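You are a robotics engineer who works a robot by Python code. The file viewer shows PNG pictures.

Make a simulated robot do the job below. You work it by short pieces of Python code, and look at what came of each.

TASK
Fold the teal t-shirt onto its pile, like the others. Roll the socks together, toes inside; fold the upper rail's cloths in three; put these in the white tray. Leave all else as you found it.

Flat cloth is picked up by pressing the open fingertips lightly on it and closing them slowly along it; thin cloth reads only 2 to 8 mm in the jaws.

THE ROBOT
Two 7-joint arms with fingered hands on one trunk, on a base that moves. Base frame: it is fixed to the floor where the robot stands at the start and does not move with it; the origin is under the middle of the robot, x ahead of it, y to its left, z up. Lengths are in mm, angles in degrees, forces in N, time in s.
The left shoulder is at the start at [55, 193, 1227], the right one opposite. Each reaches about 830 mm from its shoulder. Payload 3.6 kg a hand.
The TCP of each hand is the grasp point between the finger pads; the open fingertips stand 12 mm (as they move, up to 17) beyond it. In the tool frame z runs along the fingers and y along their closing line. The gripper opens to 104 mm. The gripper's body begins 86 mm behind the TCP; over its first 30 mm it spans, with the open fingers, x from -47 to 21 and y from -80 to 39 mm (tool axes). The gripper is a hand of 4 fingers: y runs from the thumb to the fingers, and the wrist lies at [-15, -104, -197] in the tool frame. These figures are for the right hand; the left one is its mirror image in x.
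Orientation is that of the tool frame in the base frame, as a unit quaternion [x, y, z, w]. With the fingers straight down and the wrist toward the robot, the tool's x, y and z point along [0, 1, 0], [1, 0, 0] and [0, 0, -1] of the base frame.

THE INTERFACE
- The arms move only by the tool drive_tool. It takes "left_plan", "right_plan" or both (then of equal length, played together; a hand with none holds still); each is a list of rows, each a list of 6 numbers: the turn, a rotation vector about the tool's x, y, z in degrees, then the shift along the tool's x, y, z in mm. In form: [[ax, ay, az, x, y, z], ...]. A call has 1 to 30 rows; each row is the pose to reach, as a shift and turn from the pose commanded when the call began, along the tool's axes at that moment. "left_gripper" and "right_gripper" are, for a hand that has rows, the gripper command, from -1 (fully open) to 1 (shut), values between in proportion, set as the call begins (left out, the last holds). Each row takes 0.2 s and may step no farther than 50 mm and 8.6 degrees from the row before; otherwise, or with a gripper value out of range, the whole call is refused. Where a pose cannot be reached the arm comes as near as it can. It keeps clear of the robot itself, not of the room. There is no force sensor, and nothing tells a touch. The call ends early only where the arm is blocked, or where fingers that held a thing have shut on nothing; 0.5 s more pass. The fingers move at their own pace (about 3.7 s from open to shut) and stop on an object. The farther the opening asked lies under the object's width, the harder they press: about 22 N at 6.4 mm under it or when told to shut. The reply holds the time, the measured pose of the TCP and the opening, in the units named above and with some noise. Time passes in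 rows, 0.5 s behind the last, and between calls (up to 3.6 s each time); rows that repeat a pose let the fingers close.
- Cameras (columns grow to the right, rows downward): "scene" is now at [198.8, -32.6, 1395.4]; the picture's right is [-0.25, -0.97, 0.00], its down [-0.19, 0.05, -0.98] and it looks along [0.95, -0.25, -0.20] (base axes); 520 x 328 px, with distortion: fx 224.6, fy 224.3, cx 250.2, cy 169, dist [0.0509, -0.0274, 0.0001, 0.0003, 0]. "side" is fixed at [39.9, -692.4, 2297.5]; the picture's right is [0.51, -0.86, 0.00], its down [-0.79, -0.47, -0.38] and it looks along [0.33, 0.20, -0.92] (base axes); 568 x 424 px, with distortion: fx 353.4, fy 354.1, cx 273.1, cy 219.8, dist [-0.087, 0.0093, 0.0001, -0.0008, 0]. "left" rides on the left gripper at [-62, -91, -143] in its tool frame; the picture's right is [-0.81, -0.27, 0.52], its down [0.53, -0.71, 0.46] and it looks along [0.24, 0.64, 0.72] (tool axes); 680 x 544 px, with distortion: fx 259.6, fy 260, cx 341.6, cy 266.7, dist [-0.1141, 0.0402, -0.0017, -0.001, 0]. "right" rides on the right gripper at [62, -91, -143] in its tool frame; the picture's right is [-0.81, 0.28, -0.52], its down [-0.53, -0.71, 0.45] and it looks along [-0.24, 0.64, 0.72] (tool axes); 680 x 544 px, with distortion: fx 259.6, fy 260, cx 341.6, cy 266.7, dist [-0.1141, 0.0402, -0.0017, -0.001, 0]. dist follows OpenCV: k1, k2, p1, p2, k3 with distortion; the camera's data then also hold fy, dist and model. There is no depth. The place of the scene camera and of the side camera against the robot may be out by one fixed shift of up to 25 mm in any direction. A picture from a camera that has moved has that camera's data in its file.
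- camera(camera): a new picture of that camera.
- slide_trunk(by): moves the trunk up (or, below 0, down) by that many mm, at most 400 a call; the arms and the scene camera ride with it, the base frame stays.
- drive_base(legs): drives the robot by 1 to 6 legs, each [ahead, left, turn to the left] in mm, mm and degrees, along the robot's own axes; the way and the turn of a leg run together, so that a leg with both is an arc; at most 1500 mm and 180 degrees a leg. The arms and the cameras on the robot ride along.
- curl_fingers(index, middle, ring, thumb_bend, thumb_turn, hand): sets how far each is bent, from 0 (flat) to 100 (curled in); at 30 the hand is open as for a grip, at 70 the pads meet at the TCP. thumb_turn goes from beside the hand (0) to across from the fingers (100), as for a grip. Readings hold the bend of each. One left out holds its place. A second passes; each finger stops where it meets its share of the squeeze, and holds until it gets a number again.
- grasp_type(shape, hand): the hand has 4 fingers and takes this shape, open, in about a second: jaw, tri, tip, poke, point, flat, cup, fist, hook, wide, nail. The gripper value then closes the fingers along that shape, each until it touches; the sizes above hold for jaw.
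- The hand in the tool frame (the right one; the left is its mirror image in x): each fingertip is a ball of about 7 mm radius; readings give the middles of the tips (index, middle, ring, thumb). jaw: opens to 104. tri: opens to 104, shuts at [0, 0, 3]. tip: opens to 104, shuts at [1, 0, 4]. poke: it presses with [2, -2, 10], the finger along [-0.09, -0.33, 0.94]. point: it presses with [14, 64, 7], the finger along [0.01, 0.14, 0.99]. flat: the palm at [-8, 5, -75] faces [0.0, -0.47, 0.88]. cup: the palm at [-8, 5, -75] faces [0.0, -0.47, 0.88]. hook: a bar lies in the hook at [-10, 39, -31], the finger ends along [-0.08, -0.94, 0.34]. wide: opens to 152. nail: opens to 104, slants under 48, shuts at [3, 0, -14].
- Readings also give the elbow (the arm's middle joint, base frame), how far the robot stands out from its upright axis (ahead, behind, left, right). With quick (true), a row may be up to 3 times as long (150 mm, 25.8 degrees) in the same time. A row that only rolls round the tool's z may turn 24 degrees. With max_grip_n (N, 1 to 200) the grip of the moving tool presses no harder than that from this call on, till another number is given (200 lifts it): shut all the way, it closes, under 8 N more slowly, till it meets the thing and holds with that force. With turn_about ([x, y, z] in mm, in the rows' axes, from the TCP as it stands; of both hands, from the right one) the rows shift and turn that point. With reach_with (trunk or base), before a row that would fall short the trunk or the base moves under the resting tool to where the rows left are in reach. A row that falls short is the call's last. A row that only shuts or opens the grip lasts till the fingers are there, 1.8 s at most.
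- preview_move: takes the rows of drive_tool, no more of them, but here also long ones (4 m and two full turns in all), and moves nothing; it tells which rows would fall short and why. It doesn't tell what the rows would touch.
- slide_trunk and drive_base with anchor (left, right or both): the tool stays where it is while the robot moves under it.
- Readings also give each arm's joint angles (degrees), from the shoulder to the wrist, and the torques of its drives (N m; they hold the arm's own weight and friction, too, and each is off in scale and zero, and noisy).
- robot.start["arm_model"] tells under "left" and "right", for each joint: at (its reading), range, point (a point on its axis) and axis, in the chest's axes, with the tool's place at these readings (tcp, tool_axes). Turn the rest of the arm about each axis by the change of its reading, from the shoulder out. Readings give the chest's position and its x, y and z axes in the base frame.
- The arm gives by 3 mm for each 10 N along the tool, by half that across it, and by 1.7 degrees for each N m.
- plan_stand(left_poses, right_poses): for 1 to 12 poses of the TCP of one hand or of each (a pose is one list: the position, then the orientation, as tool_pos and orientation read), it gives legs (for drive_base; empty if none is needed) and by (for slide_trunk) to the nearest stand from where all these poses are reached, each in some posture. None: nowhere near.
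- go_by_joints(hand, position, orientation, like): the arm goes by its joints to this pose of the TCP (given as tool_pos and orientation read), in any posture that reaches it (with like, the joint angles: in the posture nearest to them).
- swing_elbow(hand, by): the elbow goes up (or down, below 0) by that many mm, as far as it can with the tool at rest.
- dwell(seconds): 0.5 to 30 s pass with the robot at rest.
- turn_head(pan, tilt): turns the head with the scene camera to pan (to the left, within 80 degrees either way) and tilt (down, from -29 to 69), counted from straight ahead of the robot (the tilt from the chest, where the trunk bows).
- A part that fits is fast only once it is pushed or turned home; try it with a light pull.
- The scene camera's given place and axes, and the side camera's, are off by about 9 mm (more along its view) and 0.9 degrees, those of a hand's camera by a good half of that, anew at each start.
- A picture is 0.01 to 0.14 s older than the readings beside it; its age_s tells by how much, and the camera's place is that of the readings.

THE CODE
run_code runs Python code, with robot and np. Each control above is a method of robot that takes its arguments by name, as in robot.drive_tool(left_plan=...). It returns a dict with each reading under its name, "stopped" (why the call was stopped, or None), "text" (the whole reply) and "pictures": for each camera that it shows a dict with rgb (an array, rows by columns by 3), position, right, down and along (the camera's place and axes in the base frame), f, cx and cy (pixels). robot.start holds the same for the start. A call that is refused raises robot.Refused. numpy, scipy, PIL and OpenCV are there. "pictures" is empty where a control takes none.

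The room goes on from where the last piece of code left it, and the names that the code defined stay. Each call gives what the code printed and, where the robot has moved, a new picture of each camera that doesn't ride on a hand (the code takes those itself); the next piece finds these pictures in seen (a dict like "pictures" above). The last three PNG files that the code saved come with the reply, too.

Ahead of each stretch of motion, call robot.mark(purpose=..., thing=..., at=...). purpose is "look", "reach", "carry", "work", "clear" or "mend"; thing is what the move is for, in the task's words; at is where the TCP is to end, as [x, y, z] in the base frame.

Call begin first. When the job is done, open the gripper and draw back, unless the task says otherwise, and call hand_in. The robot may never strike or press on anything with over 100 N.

Request:
begin()

```text
The code runs in /workdir/runs/start0.
time_s: 0.0
left_tool_pos: [481.3, 59.5, 1130.5]
left_orientation: [0.706, 0.708, -0.001, 0.0]
left_gripper_width: 103.6
left_shape: jaw
left_bend: [30.0, 30.0, 30.0, 30.0, 97.0]
left_fingertips: [[-6.2, 58.2, 4.1], [10.9, 59.4, 4.0], [28.2, 60.5, 0.3], [0.4, -58.5, 2.3]]
left_joint angles: [118.3, 35.6, -76.8, 118.5, 65.3, -96.6, 78.7]
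left_joint torques: [14.42, -0.39, 6.62, -0.81, -0.77, 0.02, 0.04]
left_elbow: [323.0, 351.0, 1261.0]
right_tool_pos: [454.7, -362.4, 980.9]
right_orientation: [0.707, 0.707, 0.001, -0.001]
right_gripper_width: 103.7
right_shape: jaw
right_bend: [30.0, 30.0, 30.0, 30.0, 97.0]
right_fingertips: [[6.2, 58.9, 2.9], [-10.9, 59.1, 4.1], [-27.9, 59.2, 0.2], [0.1, -59.1, 1.4]]
right_joint angles: [25.0, 77.2, -3.7, 119.8, 58.7, -63.6, 33.7]
right_joint torques: [7.24, 8.83, 5.51, 1.57, -0.12, 0.61, 0.08]
right_elbow: [87.0, -496.0, 1157.0]
trunk travel left (down, up): [-456.0, 80.0]
robot x, y, heading: [-2.8, 1.4, -0.2]
stands out: [560.0, 260.0, 420.0, 570.0]
chest position: [36.6, -0.0, 1234.8]
chest axes: [[0.9241, 0.0, -0.3823], [0.0, 1.0, 0.0], [0.3823, 0.0, 0.9241]]
head pan, tilt: [-14.5, 11.4]
at 0 s; pictures: scene, side
```

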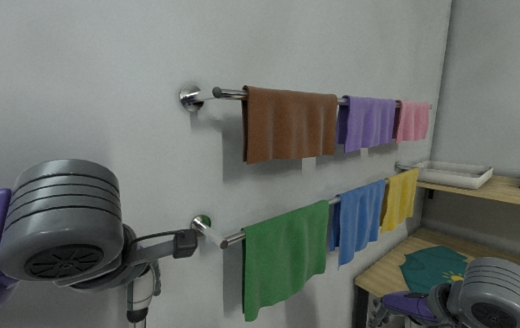

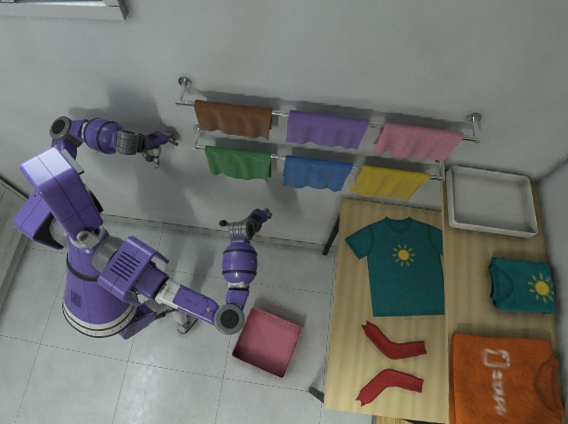

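```python
import numpy as np, cv2, json
from PIL import Image
print(robot.start.keys())
for k,v in robot.start.items():
    if k not in('pictures','text'): print(k, v)
for k,p in robot.start['pictures'].items():
    print(k,{a:b for a,b in p.items() if a!='rgb'})
def save(p,name,scale=3,crop=None):
    im=p['rgb'] if isinstance(p,dict) else p
    if crop: im=im[crop[1]:crop[3],crop[0]:crop[2]]
    im=cv2.resize(np.ascontiguousarray(im),None,fx=scale,fy=scale,interpolation=cv2.INTER_CUBIC)
    Image.fromarray(im).save(name)
save(robot.start['pictures']['side'],'side.png',3)
save(robot.start['pictures']['scene'],'scene.png',3)
save(robot.start['pictures']['side'],'sidec.png',5,(300,140,568,424))
```

```text
dict_keys(['stopped', 'text', 'time_s', 'left_tool_pos', 'left_orientation', 'left_gripper_width', 'left_shape', 'left_bend', 'left_fingertips', 'left_joint angles', 'left_joint torques', 'left_elbow', 'right_tool_pos', 'right_orientation', 'right_gripper_width', 'right_shape', 'right_bend', 'right_fingertips', 'right_joint angles', 'right_joint torques', 'right_elbow', 'trunk travel left (down, up)', 'robot x, y, heading', 'stands out', 'chest position', 'chest axes', 'head pan, tilt', 'pictures', 'arm_model'])
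stopped None
time_s 0.0
left_tool_pos [481.3, 59.5, 1130.5]
left_orientation [0.706, 0.708, -0.001, 0.0]
left_gripper_width 103.6
left_shape jaw
left_bend [30.0, 30.0, 30.0, 30.0, 97.0]
left_fingertips [[-6.2, 58.2, 4.1], [10.9, 59.4, 4.0], [28.2, 60.5, 0.3], [0.4, -58.5, 2.3]]
left_joint angles [118.3, 35.6, -76.8, 118.5, 65.3, -96.6, 78.7]
left_joint torques [14.42, -0.39, 6.62, -0.81, -0.77, 0.02, 0.04]
left_elbow [323.0, 351.0, 1261.0]
right_tool_pos [454.7, -362.4, 980.9]
right_orientation [0.707, 0.707, 0.001, -0.001]
right_gripper_width 103.7
right_shape jaw
right_bend [30.0, 30.0, 30.0, 30.0, 97.0]
right_fingertips [[6.2, 58.9, 2.9], [-10.9, 59.1, 4.1], [-27.9, 59.2, 0.2], [0.1, -59.1, 1.4]]
right_joint angles [25.0, 77.2, -3.7, 119.8, 58.7, -63.6, 33.7]
right_joint torques [7.24, 8.83, 5.51, 1.57, -0.12, 0.61, 0.08]
right_elbow [87.0, -496.0, 1157.0]
trunk travel left (down, up) [-456.0, 80.0]
robot x, y, heading [-2.8, 1.4, -0.2]
stands out [560.0, 260.0, 420.0, 570.0]
chest position [36.6, -0.0, 1234.8]
chest axes [[0.9241, 0.0, -0.3823], [0.0, 1.0, 0.0], [0.3823, 0.0, 0.9241]]
head pan, tilt [-14.5, 11.4]
arm_model {'left': {'at': [118.29, 35.57, -76.81, 118.51, 65.26, -96.62, 78.67], 'range': [[-66.0, 170.0], [-23.0, 147.0], [-147.0, 147.0], [2.0, 144.0], [-164.0, 164.0], [-115.0, 115.0], [-172.0, 172.0]], 'point': [[20.0, 124.6, 0.0], [20.0, 192.6, 0.0], [87.0, 247.1, 36.1], [254.8, 351.0, 134.0], [278.7, 265.2, 171.4], [279.0, 74.5, 216.2], [326.3, 74.5, 188.2]], 'axis': [[0.0, -1.0, 0.0], [-0.474, 0.0, 0.8805], [-0.7162, -0.5817, -0.3856], [0.5784, -0.1856, -0.7944], [-0.0013, 0.9736, -0.2284], [-0.4988, -0.1986, -0.8436], [-0.8608, -0.0002, 0.509]], 'slides': [False, False, False, False, False, False, False], 'tcp': [450.8, 59.5, 73.7], 'tool_axes': [[-0.0013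, 1.0, -0.0018], [0.9245, 0.0019, 0.3811], [0.3811, -0.0012, -0.9245]]}, 'right': {'at': [24.96, 77.17, -3.73, 119.82, 58.71, -63.57, 33.73], 'range': [[-66.0, 170.0], [-23.0, 147.0], [-147.0, 147.0], [2.0, 144.0], [-164.0, 164.0], [-115.0, 115.0], [-172.0, 172.0]], 'point': [[20.0, -124.6, 0.0], [20.0, -192.6, 0.0], [28.8, -283.9, -18.8], [76.4, -496.4, -52.2], [162.5, -475.0, -13.8], [311.6, -377.6, 67.6], [358.9, -377.5, 39.7]], 'axis': [[0.0, -1.0, 0.0], [-0.9066, 0.0, -0.4219], [0.0937, -0.975, -0.2013], [-0.3515, -0.2216, 0.9096], [0.7615, 0.4975, 0.4155], [0.2828, -0.8318, 0.4776], [0.8611, 0.0009, -0.5084]], 'slides': [False, False, False, False, False, False, False], 'tcp': [483.4, -362.4, -74.8], 'tool_axes': [[-0.0006, 1.0, 0.0008], [0.9242, 0.0003, 0.3818], [0.3818, 0.0009, -0.9242]]}}
scene {'position': array([ 198.8,  -32.6, 1395.4]), 'right': array([-0.2504, -0.9681,  0.    ]), 'down': array([-0.1906,  0.0493, -0.9804]), 'along': array([ 0.9492, -0.2455, -0.1969]), 'f': 224.6, 'cx': 250.2, 'cy': 169.0, 'fy': 224.3, 'dist': array([ 0.0509, -0.0274,  0.0001,  0.0003,  0.    ]), 'model': 'radial', 'age_s': 0.099}
right {'position': array([ 363.5, -299.9, 1124.5]), 'right': array([ 0.2763, -0.8108,  0.516 ]), 'down': array([-0.7137, -0.5327, -0.4549]), 'along': array([ 0.6437, -0.2427, -0.7257]), 'f': 259.6, 'cx': 341.6, 'cy': 266.7, 'fy': 260.0, 'dist': array([-0.1141,  0.0402, -0.0017, -0.001 ,  0.    ]), 'model': 'radial', 'age_s': 0.098}
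left {'position': array([ 390.6,   -3.7, 1273.5]), 'right': array([-0.2742, -0.8116, -0.5159]), 'down': array([-0.7156,  0.5305, -0.4544]), 'along': array([ 0.6425,  0.2446, -0.7262]), 'f': 259.6, 'cx': 341.6, 'cy': 266.7, 'fy': 260.0, 'dist': array([-0.1141,  0.0402, -0.0017, -0.001 ,  0.    ]), 'model': 'radial', 'age_s': 0.102}
side {'position': array([  39.9, -692.4, 2297.5]), 'right': array([ 0.512, -0.859,  0.   ]), 'down': array([-0.7939, -0.4732, -0.3817]), 'along': array([ 0.3279,  0.1954, -0.9243]), 'f': 353.4, 'cx': 273.1, 'cy': 219.8, 'fy': 354.1, 'dist': array([-0.087 ,  0.0093,  0.0001, -0.0008,  0.    ]), 'model': 'radial', 'age_s': 0.092}
at 0 s; pictures: side.png, scene.png, sidec.png
```

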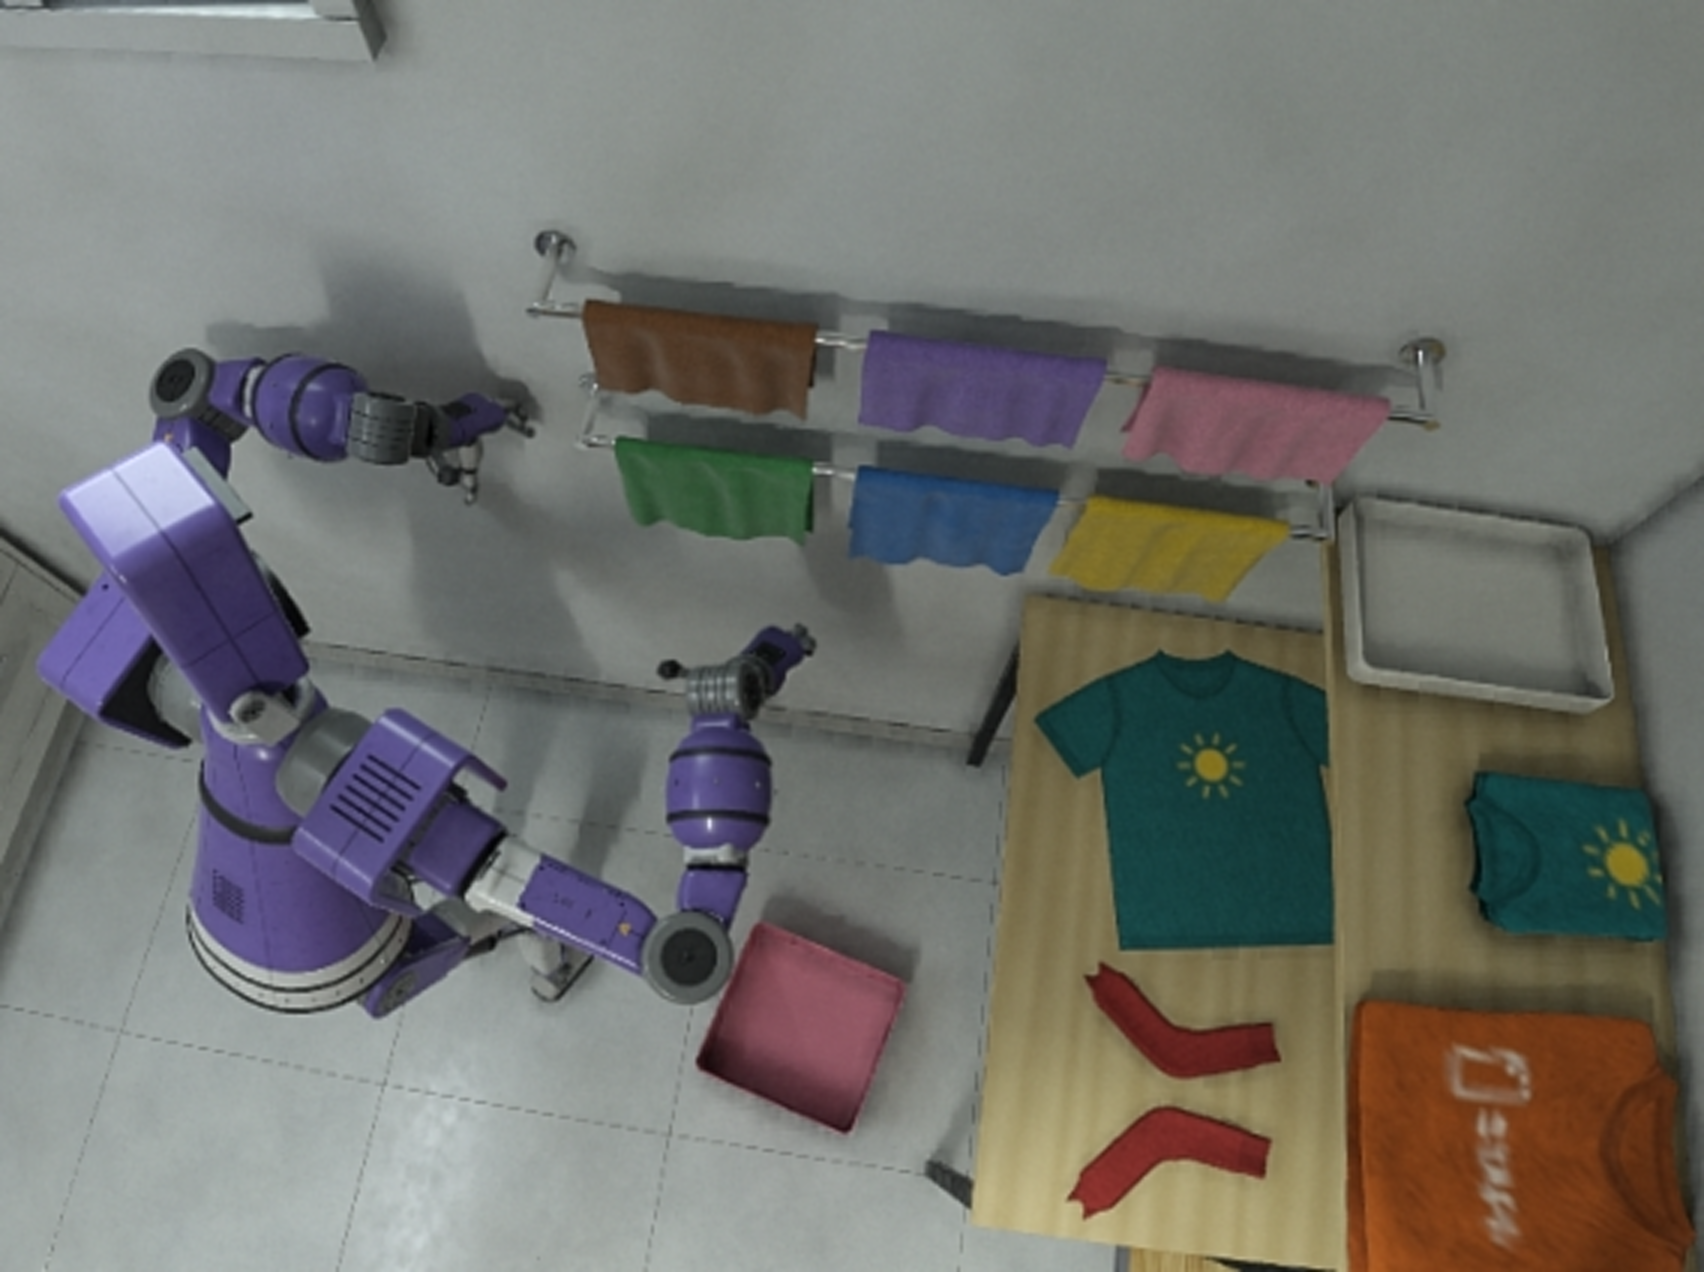

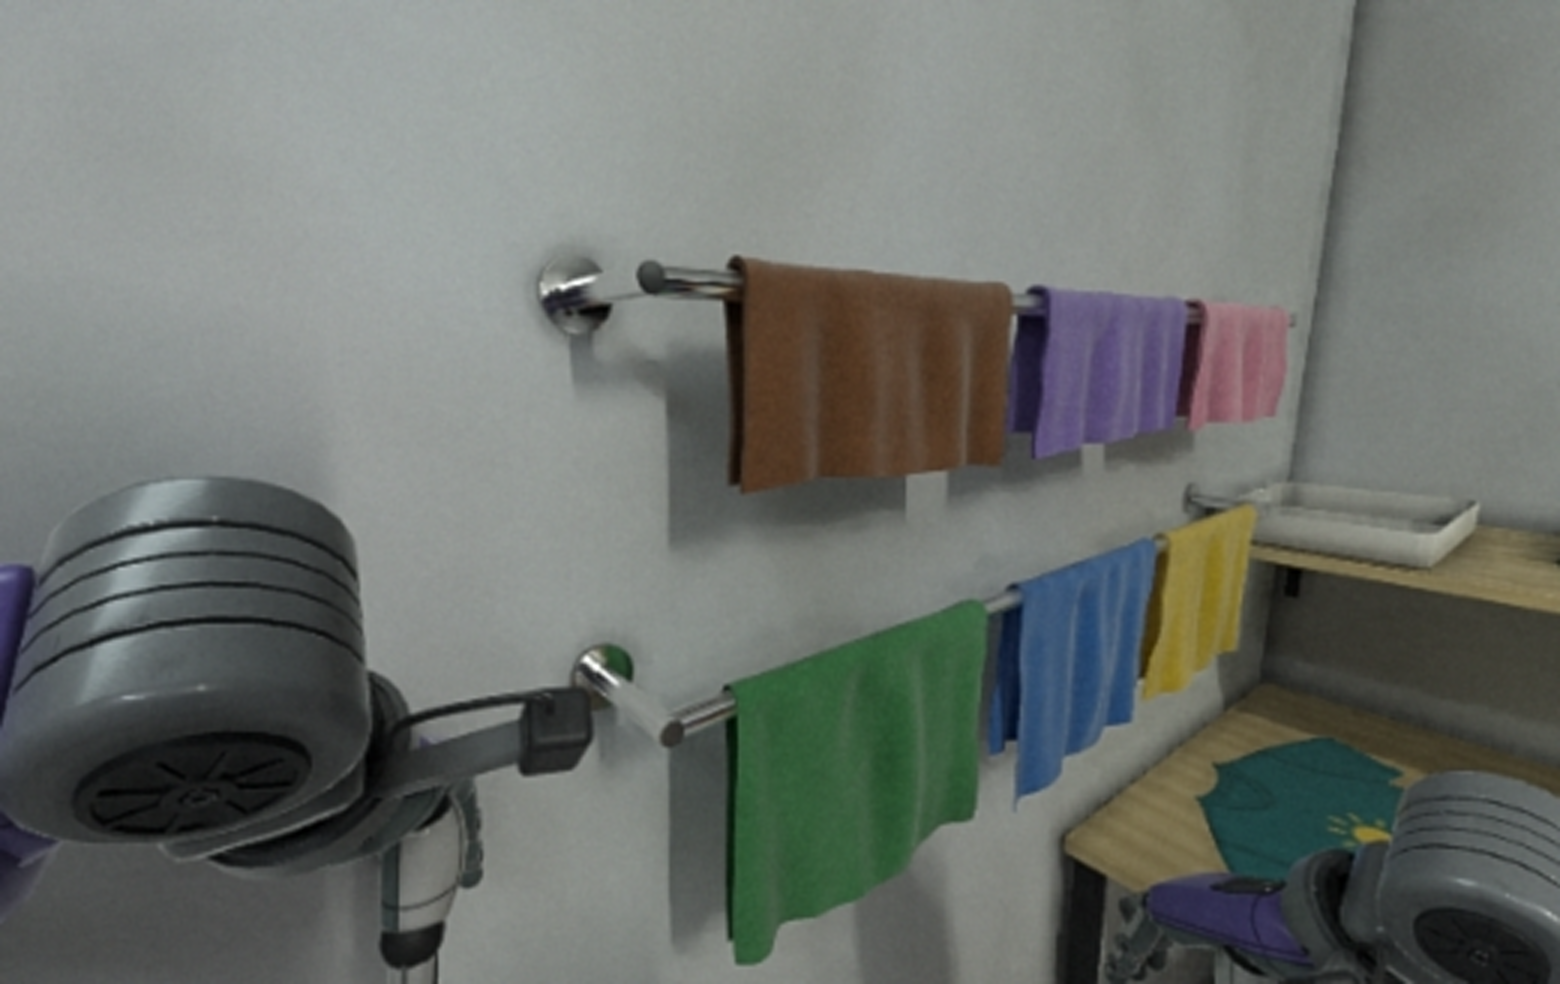

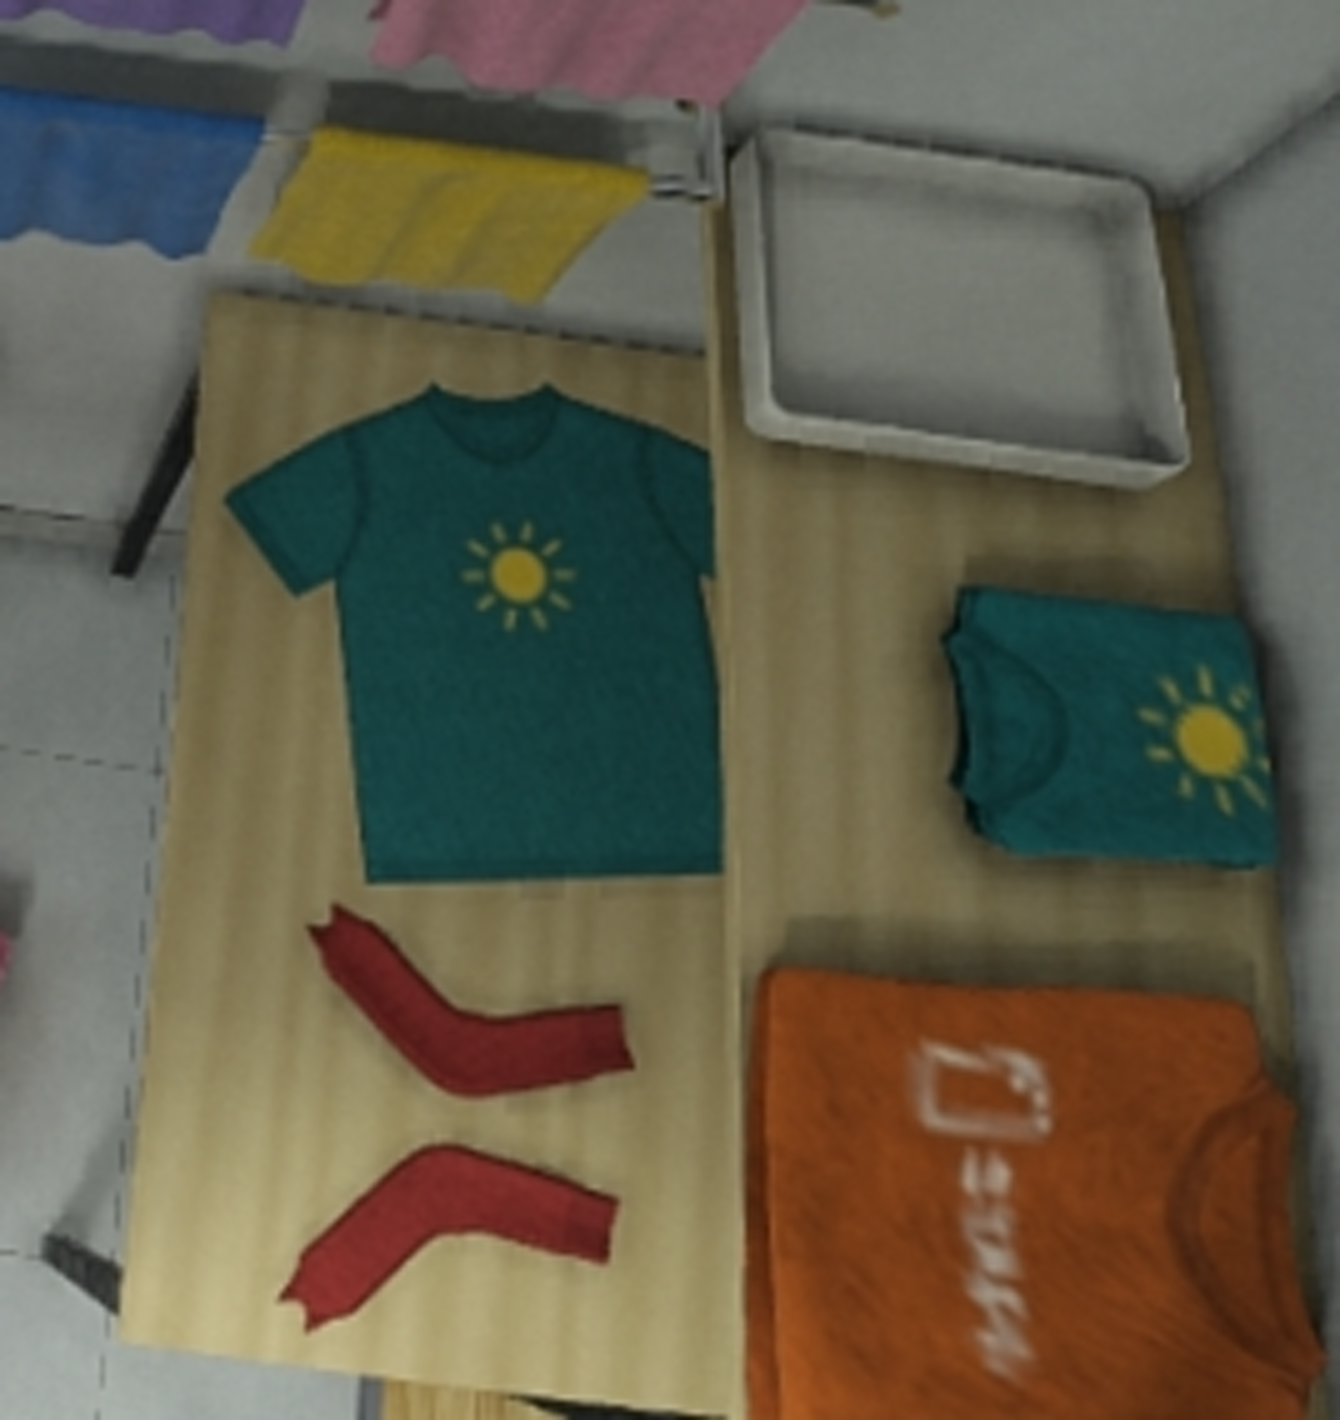

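```python
lib = r'''
import numpy as np, cv2
from PIL import Image
from scipy.spatial.transform import Rotation as Rot, Slerp
np.set_printoptions(precision=1,suppress=True,linewidth=160)
def Kof(p): return np.array([[p['f'],0,p['cx']],[0,p.get('fy',p['f']),p['cy']],[0,0,1.]])
def Rof(p):
    R=np.array([p['right'],p['down'],p['along']],float).T
    u,s,vt=np.linalg.svd(R); return u@vt
def ray(p,uv):
    uv=np.array(uv,float).reshape(-1,1,2)
    n=cv2.undistortPointsIter(uv,Kof(p),np.array(p['dist'],float),None,None,(cv2.TERM_CRITERIA_COUNT|cv2.TERM_CRITERIA_EPS,100,1e-9)).reshape(-1,2)
    d=np.c_[n,np.ones(len(n))]@Rof(p).T
    d/=np.linalg.norm(d,axis=1)[:,None]
    return d if len(d)>1 else d[0]
def onz(p,uv,z):
    d=np.atleast_2d(ray(p,uv)); o=np.array(p['position'],float)
    r=o+d*((z-o[2])/d[:,2])[:,None]
    return r if len(r)>1 else r[0]
def onplane(p,uv,p0,n):
    d=np.atleast_2d(ray(p,uv)); o=np.array(p['position'],float); n=np.array(n,float)
    r=o+d*(((np.array(p0)-o)@n)/(d@n))[:,None]
    return r if len(r)>1 else r[0]
def proj(p,P):
    P=np.array(P,float).reshape(-1,3)
    c=(P-np.array(p['position'],float))@Rof(p)
    uv,_=cv2.projectPoints(c,np.zeros(3),np.zeros(3),Kof(p),np.array(p['dist'],float))
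    uv=uv.reshape(-1,2); 
    r=np.hypot(c[:,0],c[:,1])/np.maximum(c[:,2],1e-6)
    uv[(c[:,2]<=1)|(r>2.2)]=-9999
    return uv if len(uv)>1 else uv[0]
def tri(*obs):
    A=np.zeros((3,3));b=np.zeros(3);L=[]
    for p,uv in obs:
        d=ray(p,uv);o=np.array(p['position'],float);M=np.eye(3)-np.outer(d,d);A+=M;b+=M@o;L.append((M,o))
    X=np.linalg.solve(A,b)
    return X,np.array([np.linalg.norm(M@(X-o)) for M,o in L])
def save(p,name,scale=3,crop=None,grid=0,gain=1):
    im=p['rgb'] if isinstance(p,dict) else p
    x0=y0=0
    if crop: im=im[crop[1]:crop[3],crop[0]:crop[2]];x0,y0=crop[:2]
    im=cv2.resize(np.ascontiguousarray(im),None,fx=scale,fy=scale,interpolation=cv2.INTER_CUBIC)
    if gain!=1: im=np.clip(im.astype(float)*gain,0,255).astype(np.uint8)
    if grid:
        h,w=im.shape[:2]
        for u in range((x0//grid+1)*grid,int(x0+w/scale),grid):
            x=int((u-x0+.5)*scale);cv2.line(im,(x,0),(x,8),(255,255,0),1);cv2.putText(im,str(u),(x-12,20),0,.4,(255,255,0),1)
            for v in range((y0//grid+1)*grid,int(y0+h/scale),grid):
                y=int((v-y0+.5)*scale);cv2.circle(im,(x,y),1,(255,255,0),-1)
        for v in range((y0//grid+1)*grid,int(y0+h/scale),grid):
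            y=int((v-y0+.5)*scale);cv2.line(im,(0,y),(8,y),(255,255,0),1);cv2.putText(im,str(v),(10,y+4),0,.4,(255,255,0),1)
    Image.fromarray(im).save(name)
'''
open('lib.py','w').write(lib); exec(lib)
S0=robot.start['pictures']; sd=S0['side']; sc=S0['scene']
def s3(u,v): return ((u+.5)/3-.5,(v+.5)/3-.5)
pairs={'uprail L end':((530,311),(650,275)),'uprail R end':((1436,427),(1293,320)),'up flange L':((553,245),(574,294)),
'lowrail L end':((579,441),(671,733)),'table corner':((1028,597),(1065,842)),'sleeve tip':((1035,718),(1198,800)),'sun':((1211,765),(1370,835)),
'brown topL':((586,302),(738,257)),'brown topR':((817,326),(1006,284)),'purp topL':((872,332),(1037,287)),'purp topR':((1107,361),(1184,298)),'pink topL':((1155,369),(1197,301)),'pink topR':((1390,401),(1288,309)),
'brown botL':((597,391),(742,491)),'brown botR':((806,420),(1003,464)),'purp botL':((860,423),(1034,458)),'pink botL':((1124,459),(1192,432)),'tray near R top':((1354,664),(1441,535)),'tray far R top':((1611,690),(1477,503))}
for k,(a,b) in pairs.items(): print(k,*tri((sd,s3(*a)),(sc,s3(*b))))
save(S0['left'],'l.png',2);save(S0['right'],'r.png',2)
```

```text
uprail L end [ 521.9  -63.8 1442.1] [6. 6.]
uprail R end [ 876.9 -905.  1451.1] [9.4 9.4]
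up flange L [ 606.1  -30.5 1441.8] [6.3 6.3]
lowrail L end [ 517.5  -69.  1217.1] [4.4 4.4]
table corner [ 826.6 -600.2  818.2] [5.1 5.1]
sleeve tip [ 658.7 -673.6  932.9] [59.2 59.2]
sun [ 721.3 -952.1  834.6] [12.1 12.1]
brown topL [ 552.7 -113.7 1455.2] [4. 4.]
brown topR [ 642.5 -330.9 1457.7] [2.8 2.8]
purp topL [ 667.2 -378.  1457.6] [0.9 0.9]
purp topR [ 750.3 -596.  1463.2] [1.2 1.2]
pink topL [ 771.7 -638.1 1461.5] [2.3 2.3]
pink topR [ 856.1 -855.4 1465.9] [0. 0.]
brown botL [ 530.6 -112.8 1336.2] [0.7 0.7]
brown botR [ 620.  -328.1 1330.2] [1. 1.]
purp botL [ 650.4 -378.4 1327.9] [3.2 3.2]
pink botL [ 760.4 -646.3 1330.7] [6.4 6.4]
tray near R top [ 737.7 -984.1 1209. ] [4.5 4.5]
tray far R top [  866.8 -1267.2  1209. ] [3.2 3.2]
at 0 s; pictures: l.png, r.png
```

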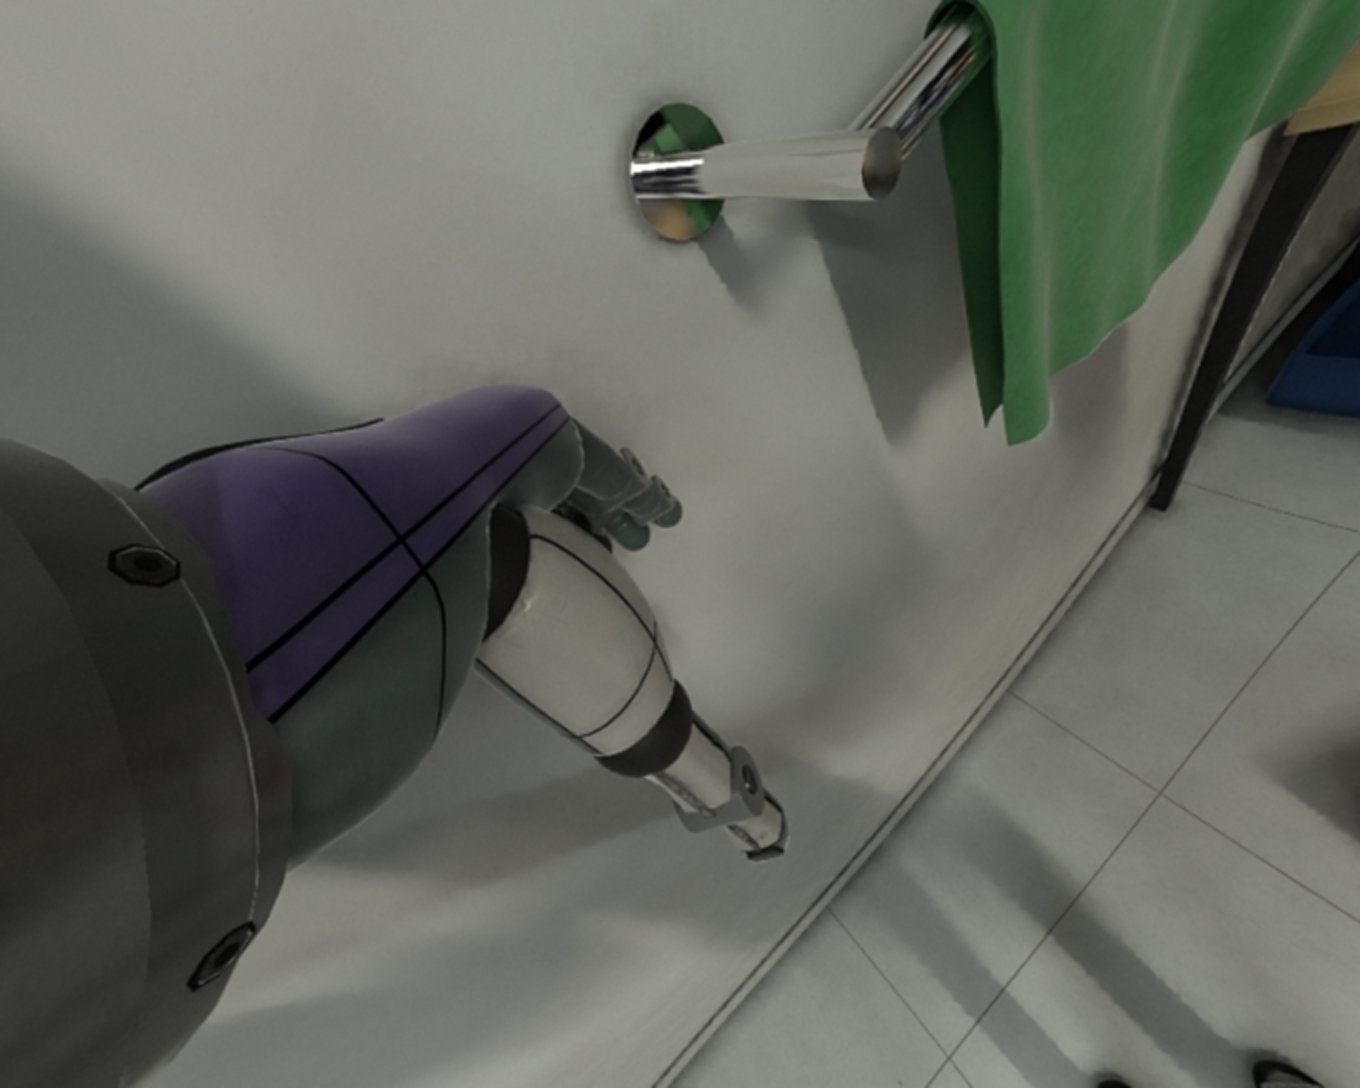

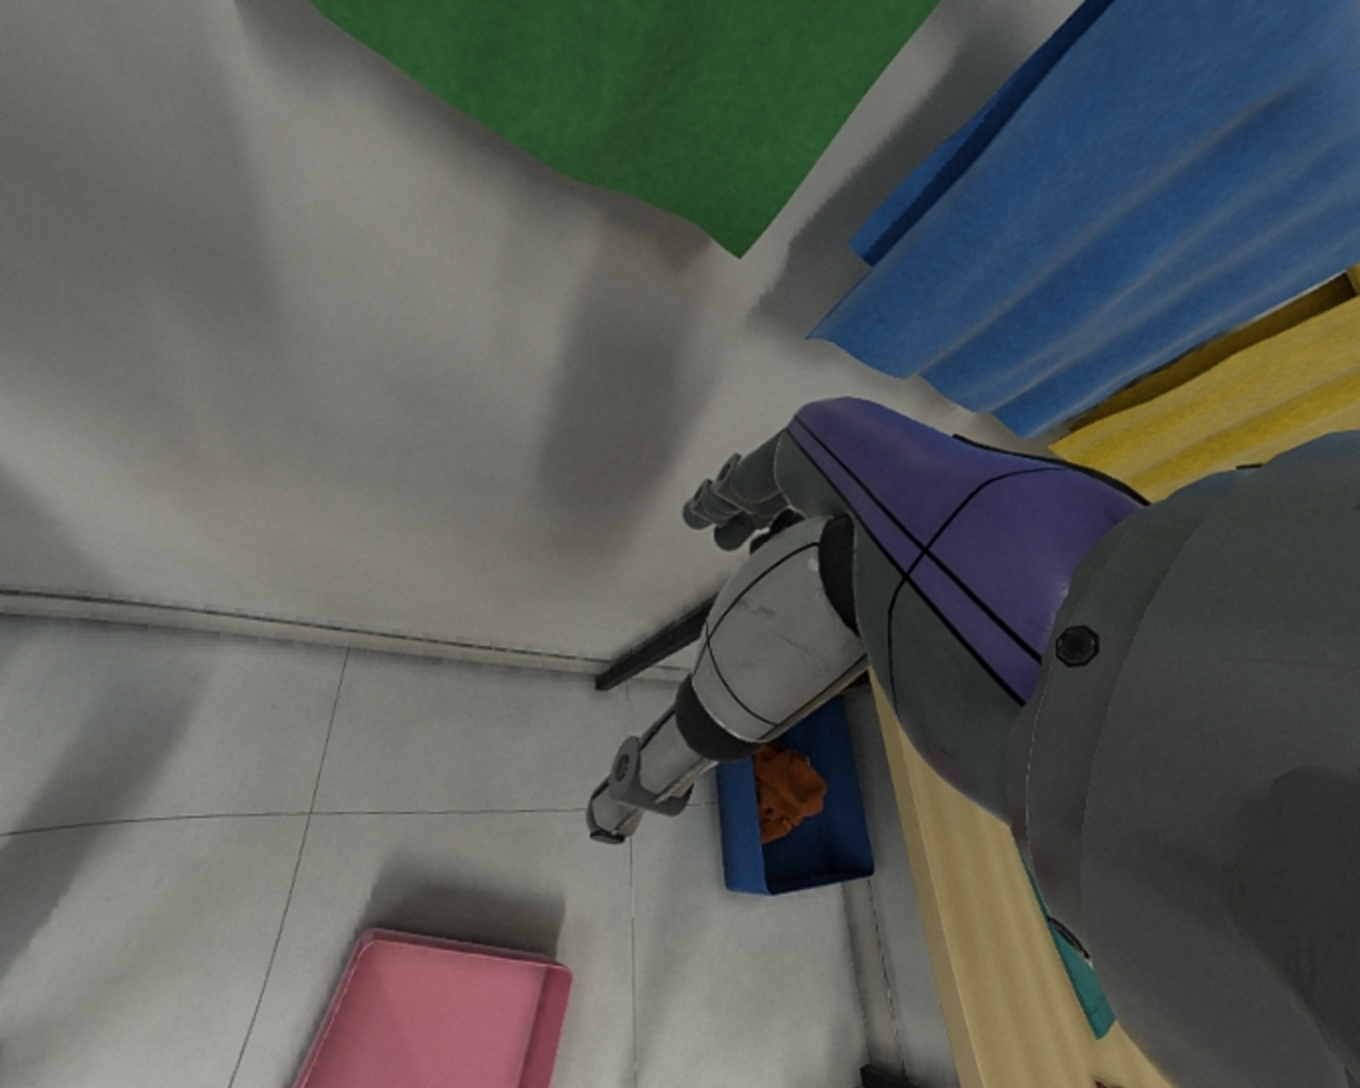

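```python
robot.mark(purpose="look",thing="table with the t-shirt, socks and shelf",at=[455,-362,981])
r=robot.turn_head(pan=-68,tilt=8)
print(r['text'])
p=robot.camera(camera='scene')['pictures']['scene']; sc1=p
print({a:b for a,b in p.items() if a!='rgb'})
save(p,'scene.png',3,grid=20)
```

```text
time_s: 1.6
left_tool_pos: [481.3, 59.5, 1130.5]
left_orientation: [0.706, 0.708, -0.001, 0.0]
left_gripper_width: 103.6
left_shape: jaw
left_bend: [30.0, 30.0, 30.0, 30.0, 97.0]
left_fingertips: [[-6.2, 58.2, 4.1], [10.9, 59.4, 4.0], [28.2, 60.5, 0.3], [0.4, -58.5, 2.3]]
left_joint angles: [118.3, 35.6, -76.8, 118.5, 65.3, -96.6, 78.7]
left_joint torques: [14.44, -0.44, 6.75, -0.75, -0.77, 0.02, 0.05]
left_elbow: [323.0, 351.0, 1261.0]
right_tool_pos: [454.7, -362.4, 980.9]
right_orientation: [0.707, 0.707, 0.001, -0.001]
right_gripper_width: 103.7
right_shape: jaw
right_bend: [30.0, 30.0, 30.0, 30.0, 97.0]
right_fingertips: [[6.2, 58.9, 2.9], [-10.9, 59.1, 4.1], [-27.9, 59.2, 0.2], [0.1, -59.1, 1.4]]
right_joint angles: [25.0, 77.2, -3.7, 119.8, 58.7, -63.6, 33.7]
right_joint torques: [7.89, 9.13, 5.78, 0.92, -0.13, 0.61, 0.07]
right_elbow: [87.0, -496.0, 1157.0]
trunk travel left (down, up): [-456.0, 80.0]
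robot x, y, heading: [-2.8, 1.4, -0.2]
stands out: [560.0, 260.0, 420.0, 570.0]
chest position: [36.6, -0.0, 1234.8]
chest axes: [[0.9241, 0.0, -0.3823], [0.0, 1.0, 0.0], [0.3823, 0.0, 0.9241]]
head pan, tilt: [-68.0, 8.0]
{'position': array([ 121.4, -120.6, 1403. ]), 'right': array([-0.9, -0.4,  0. ]), 'down': array([-0.1,  0.1, -1. ]), 'along': array([ 0.4, -0.9, -0.1]), 'f': 224.6, 'cx': 250.2, 'cy': 169.0, 'fy': 224.3, 'dist': array([ 0.1, -0. ,  0. ,  0. ,  0. ]), 'model': 'radial', 'age_s': 0.113}
at 2 s; pictures: scene, side, scene.png
```

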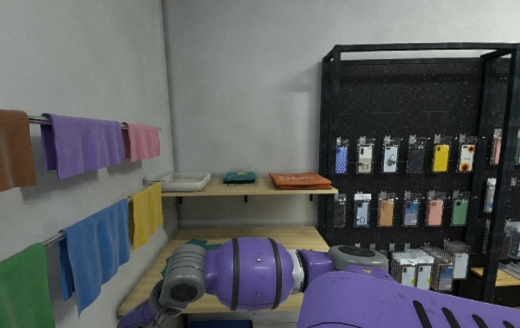

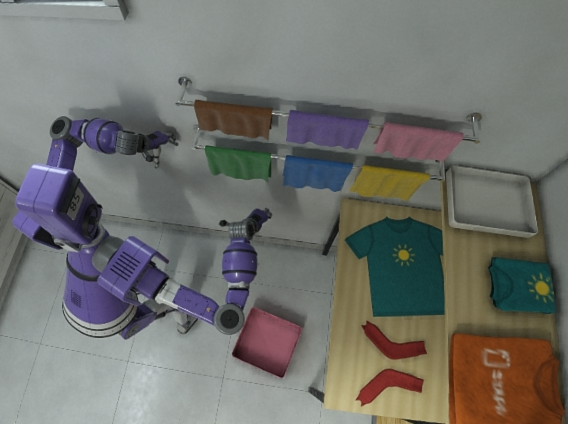

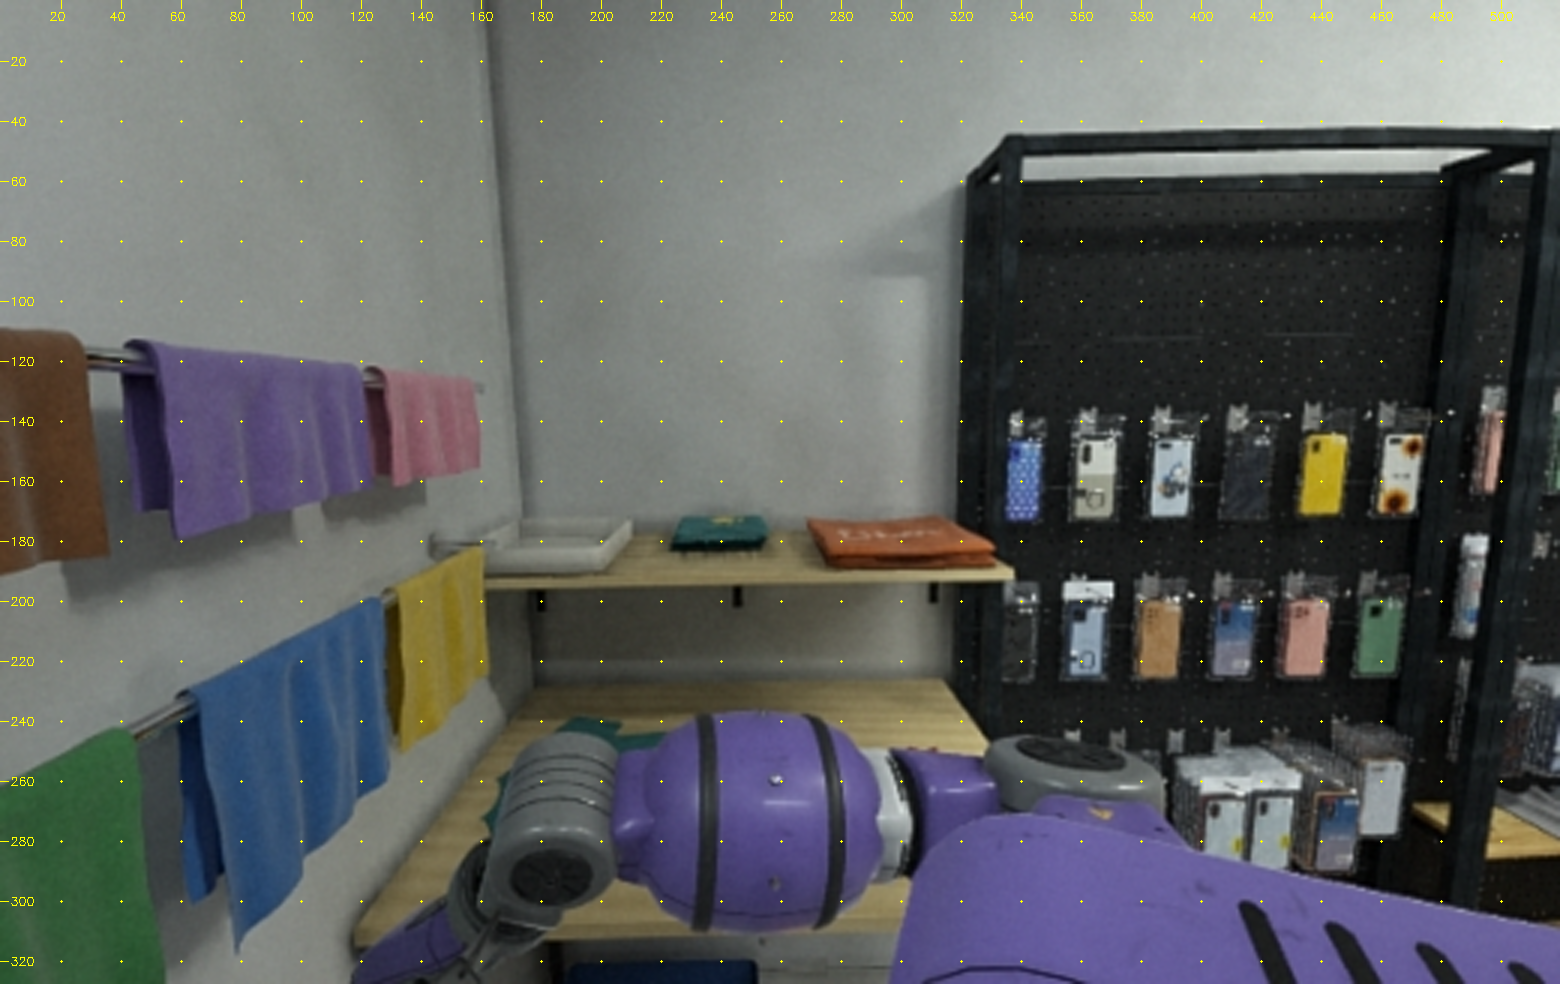

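```python
th=np.radians(-67.3)
RW=Rot.from_euler('z',th).as_matrix()  # room->base
def W(P): return np.array(P,float)@RW   # base->room
def B(P): return np.array(P,float)@RW.T
for k,(a,b) in pairs.items(): print(k,W(tri((sd,s3(*a)),(sc,s3(*b)))[0]))
pairs2={'table corner':((1028,597),(355,935)),'teal near L':((1476,773),(672,545)),'teal far L':((1648,787),(683,517)),'teal far R':((1665,937),(765,516)),'teal near R':((1490,928),(765,545)),
'orange nearL':((1362,1003),(827,548)),'shelf back corner':((1608,545),(522,535)),'tray near R top':((1354,664),(598,547)),'tray far R top':((1611,690),(632,520)),'pink topR':((1390,401),(474,378)),'purp topR':((1107,361),(357,364))}
for k,(a,b) in pairs2.items(): 
    X,e=tri((sd,s3(*a)),(sc1,s3(*b)));print(k,W(X),e)
def ortho(p,z,x0,x1,y0,y1,res=1.0,grid=50,name=None,gain=1):
    # image: up = +U, left = +V
    us=np.arange(x1,x0,-res);vs=np.arange(y1,y0,-res)
    U,V=np.meshgrid(us,vs,indexing='ij')
    uv=proj(p,B(np.c_[U.ravel(),V.ravel(),np.full(U.size,z)])).astype(np.float32).reshape(len(us),len(vs),2)
    im=cv2.remap(p['rgb'],uv[...,0],uv[...,1],cv2.INTER_CUBIC)
    if gain!=1: im=np.clip(im.astype(float)*gain,0,255).astype(np.uint8)
    if grid:
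        for u in range(int(np.ceil(x0/grid))*grid,int(x1),grid):
            y=int((x1-u)/res);cv2.putText(im,str(u),(2,y+4),0,.4,(255,255,0),1)
            for v in range(int(np.ceil(y0/grid))*grid,int(y1),grid):
                x=int((y1-v)/res);cv2.drawMarker(im,(x,y),(255,255,0),0,5,1)
        for v in range(int(np.ceil(y0/grid))*grid,int(y1),grid):
            x=int((y1-v)/res);cv2.putText(im,str(v),(x-12,12),0,.4,(255,255,0),1)
    if name: Image.fromarray(im).save(name)
    return im
ortho(sd,820,750,1650,-550,650,1,name='o1.png');ortho(sd,1170,750,1650,-550,650,1,name='o2.png');ortho(sd,0,-500,1400,-700,700,1.5,100,name='o3.png');
```

```text
uprail L end [ 260.3  456.8 1442.1]
uprail R end [1173.3  459.7 1451.1]
up flange L [ 262.   547.4 1441.8]
lowrail L end [ 263.4  450.8 1217.1]
table corner [872.6 530.9 818.2]
sleeve tip [875.6 347.7 932.9]
sun [1156.7  298.   834.6]
brown topL [ 318.2  466.  1455.2]
brown topR [ 553.2  465.  1457.7]
purp topL [ 606.2  469.7 1457.6]
purp topR [ 839.4  462.2 1463.2]
pink topL [ 886.5  465.7 1461.5]
pink topR [1119.5  459.6 1465.9]
brown botL [ 308.8  446.  1336.2]
brown botR [ 542.   445.4 1330.2]
purp botL [ 600.1  454.  1327.9]
pink botL [ 889.7  452.  1330.7]
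tray near R top [1192.6  300.8 1209. ]
tray far R top [1503.5  310.6 1209. ]
table corner [874.9 518.6 812. ] [8.9 8.9]
teal near L [1349.9  196.  1169.3] [2.8 2.8]
teal far L [1544.7  195.4 1191. ] [5.1 5.1]
teal far R [1538.8   25.  1193.4] [5. 5.]
teal near R [1354.2   24.9 1166.7] [1.3 1.3]
orange nearL [1195.   -70.8 1192.2] [5. 5.]
shelf back corner [1577.8  538.7 1148.1] [4.7 4.7]
tray near R top [1197.3  296.5 1197.2] [4.5 4.5]
tray far R top [1513.   302.1 1192.6] [11.9 11.9]
pink topR [1125.4  451.7 1457. ] [12.7 12.7]
purp topR [ 844.7  454.9 1456.3] [12.5 12.5]
at 2 s; pictures: o1.png, o2.png, o3.png
```

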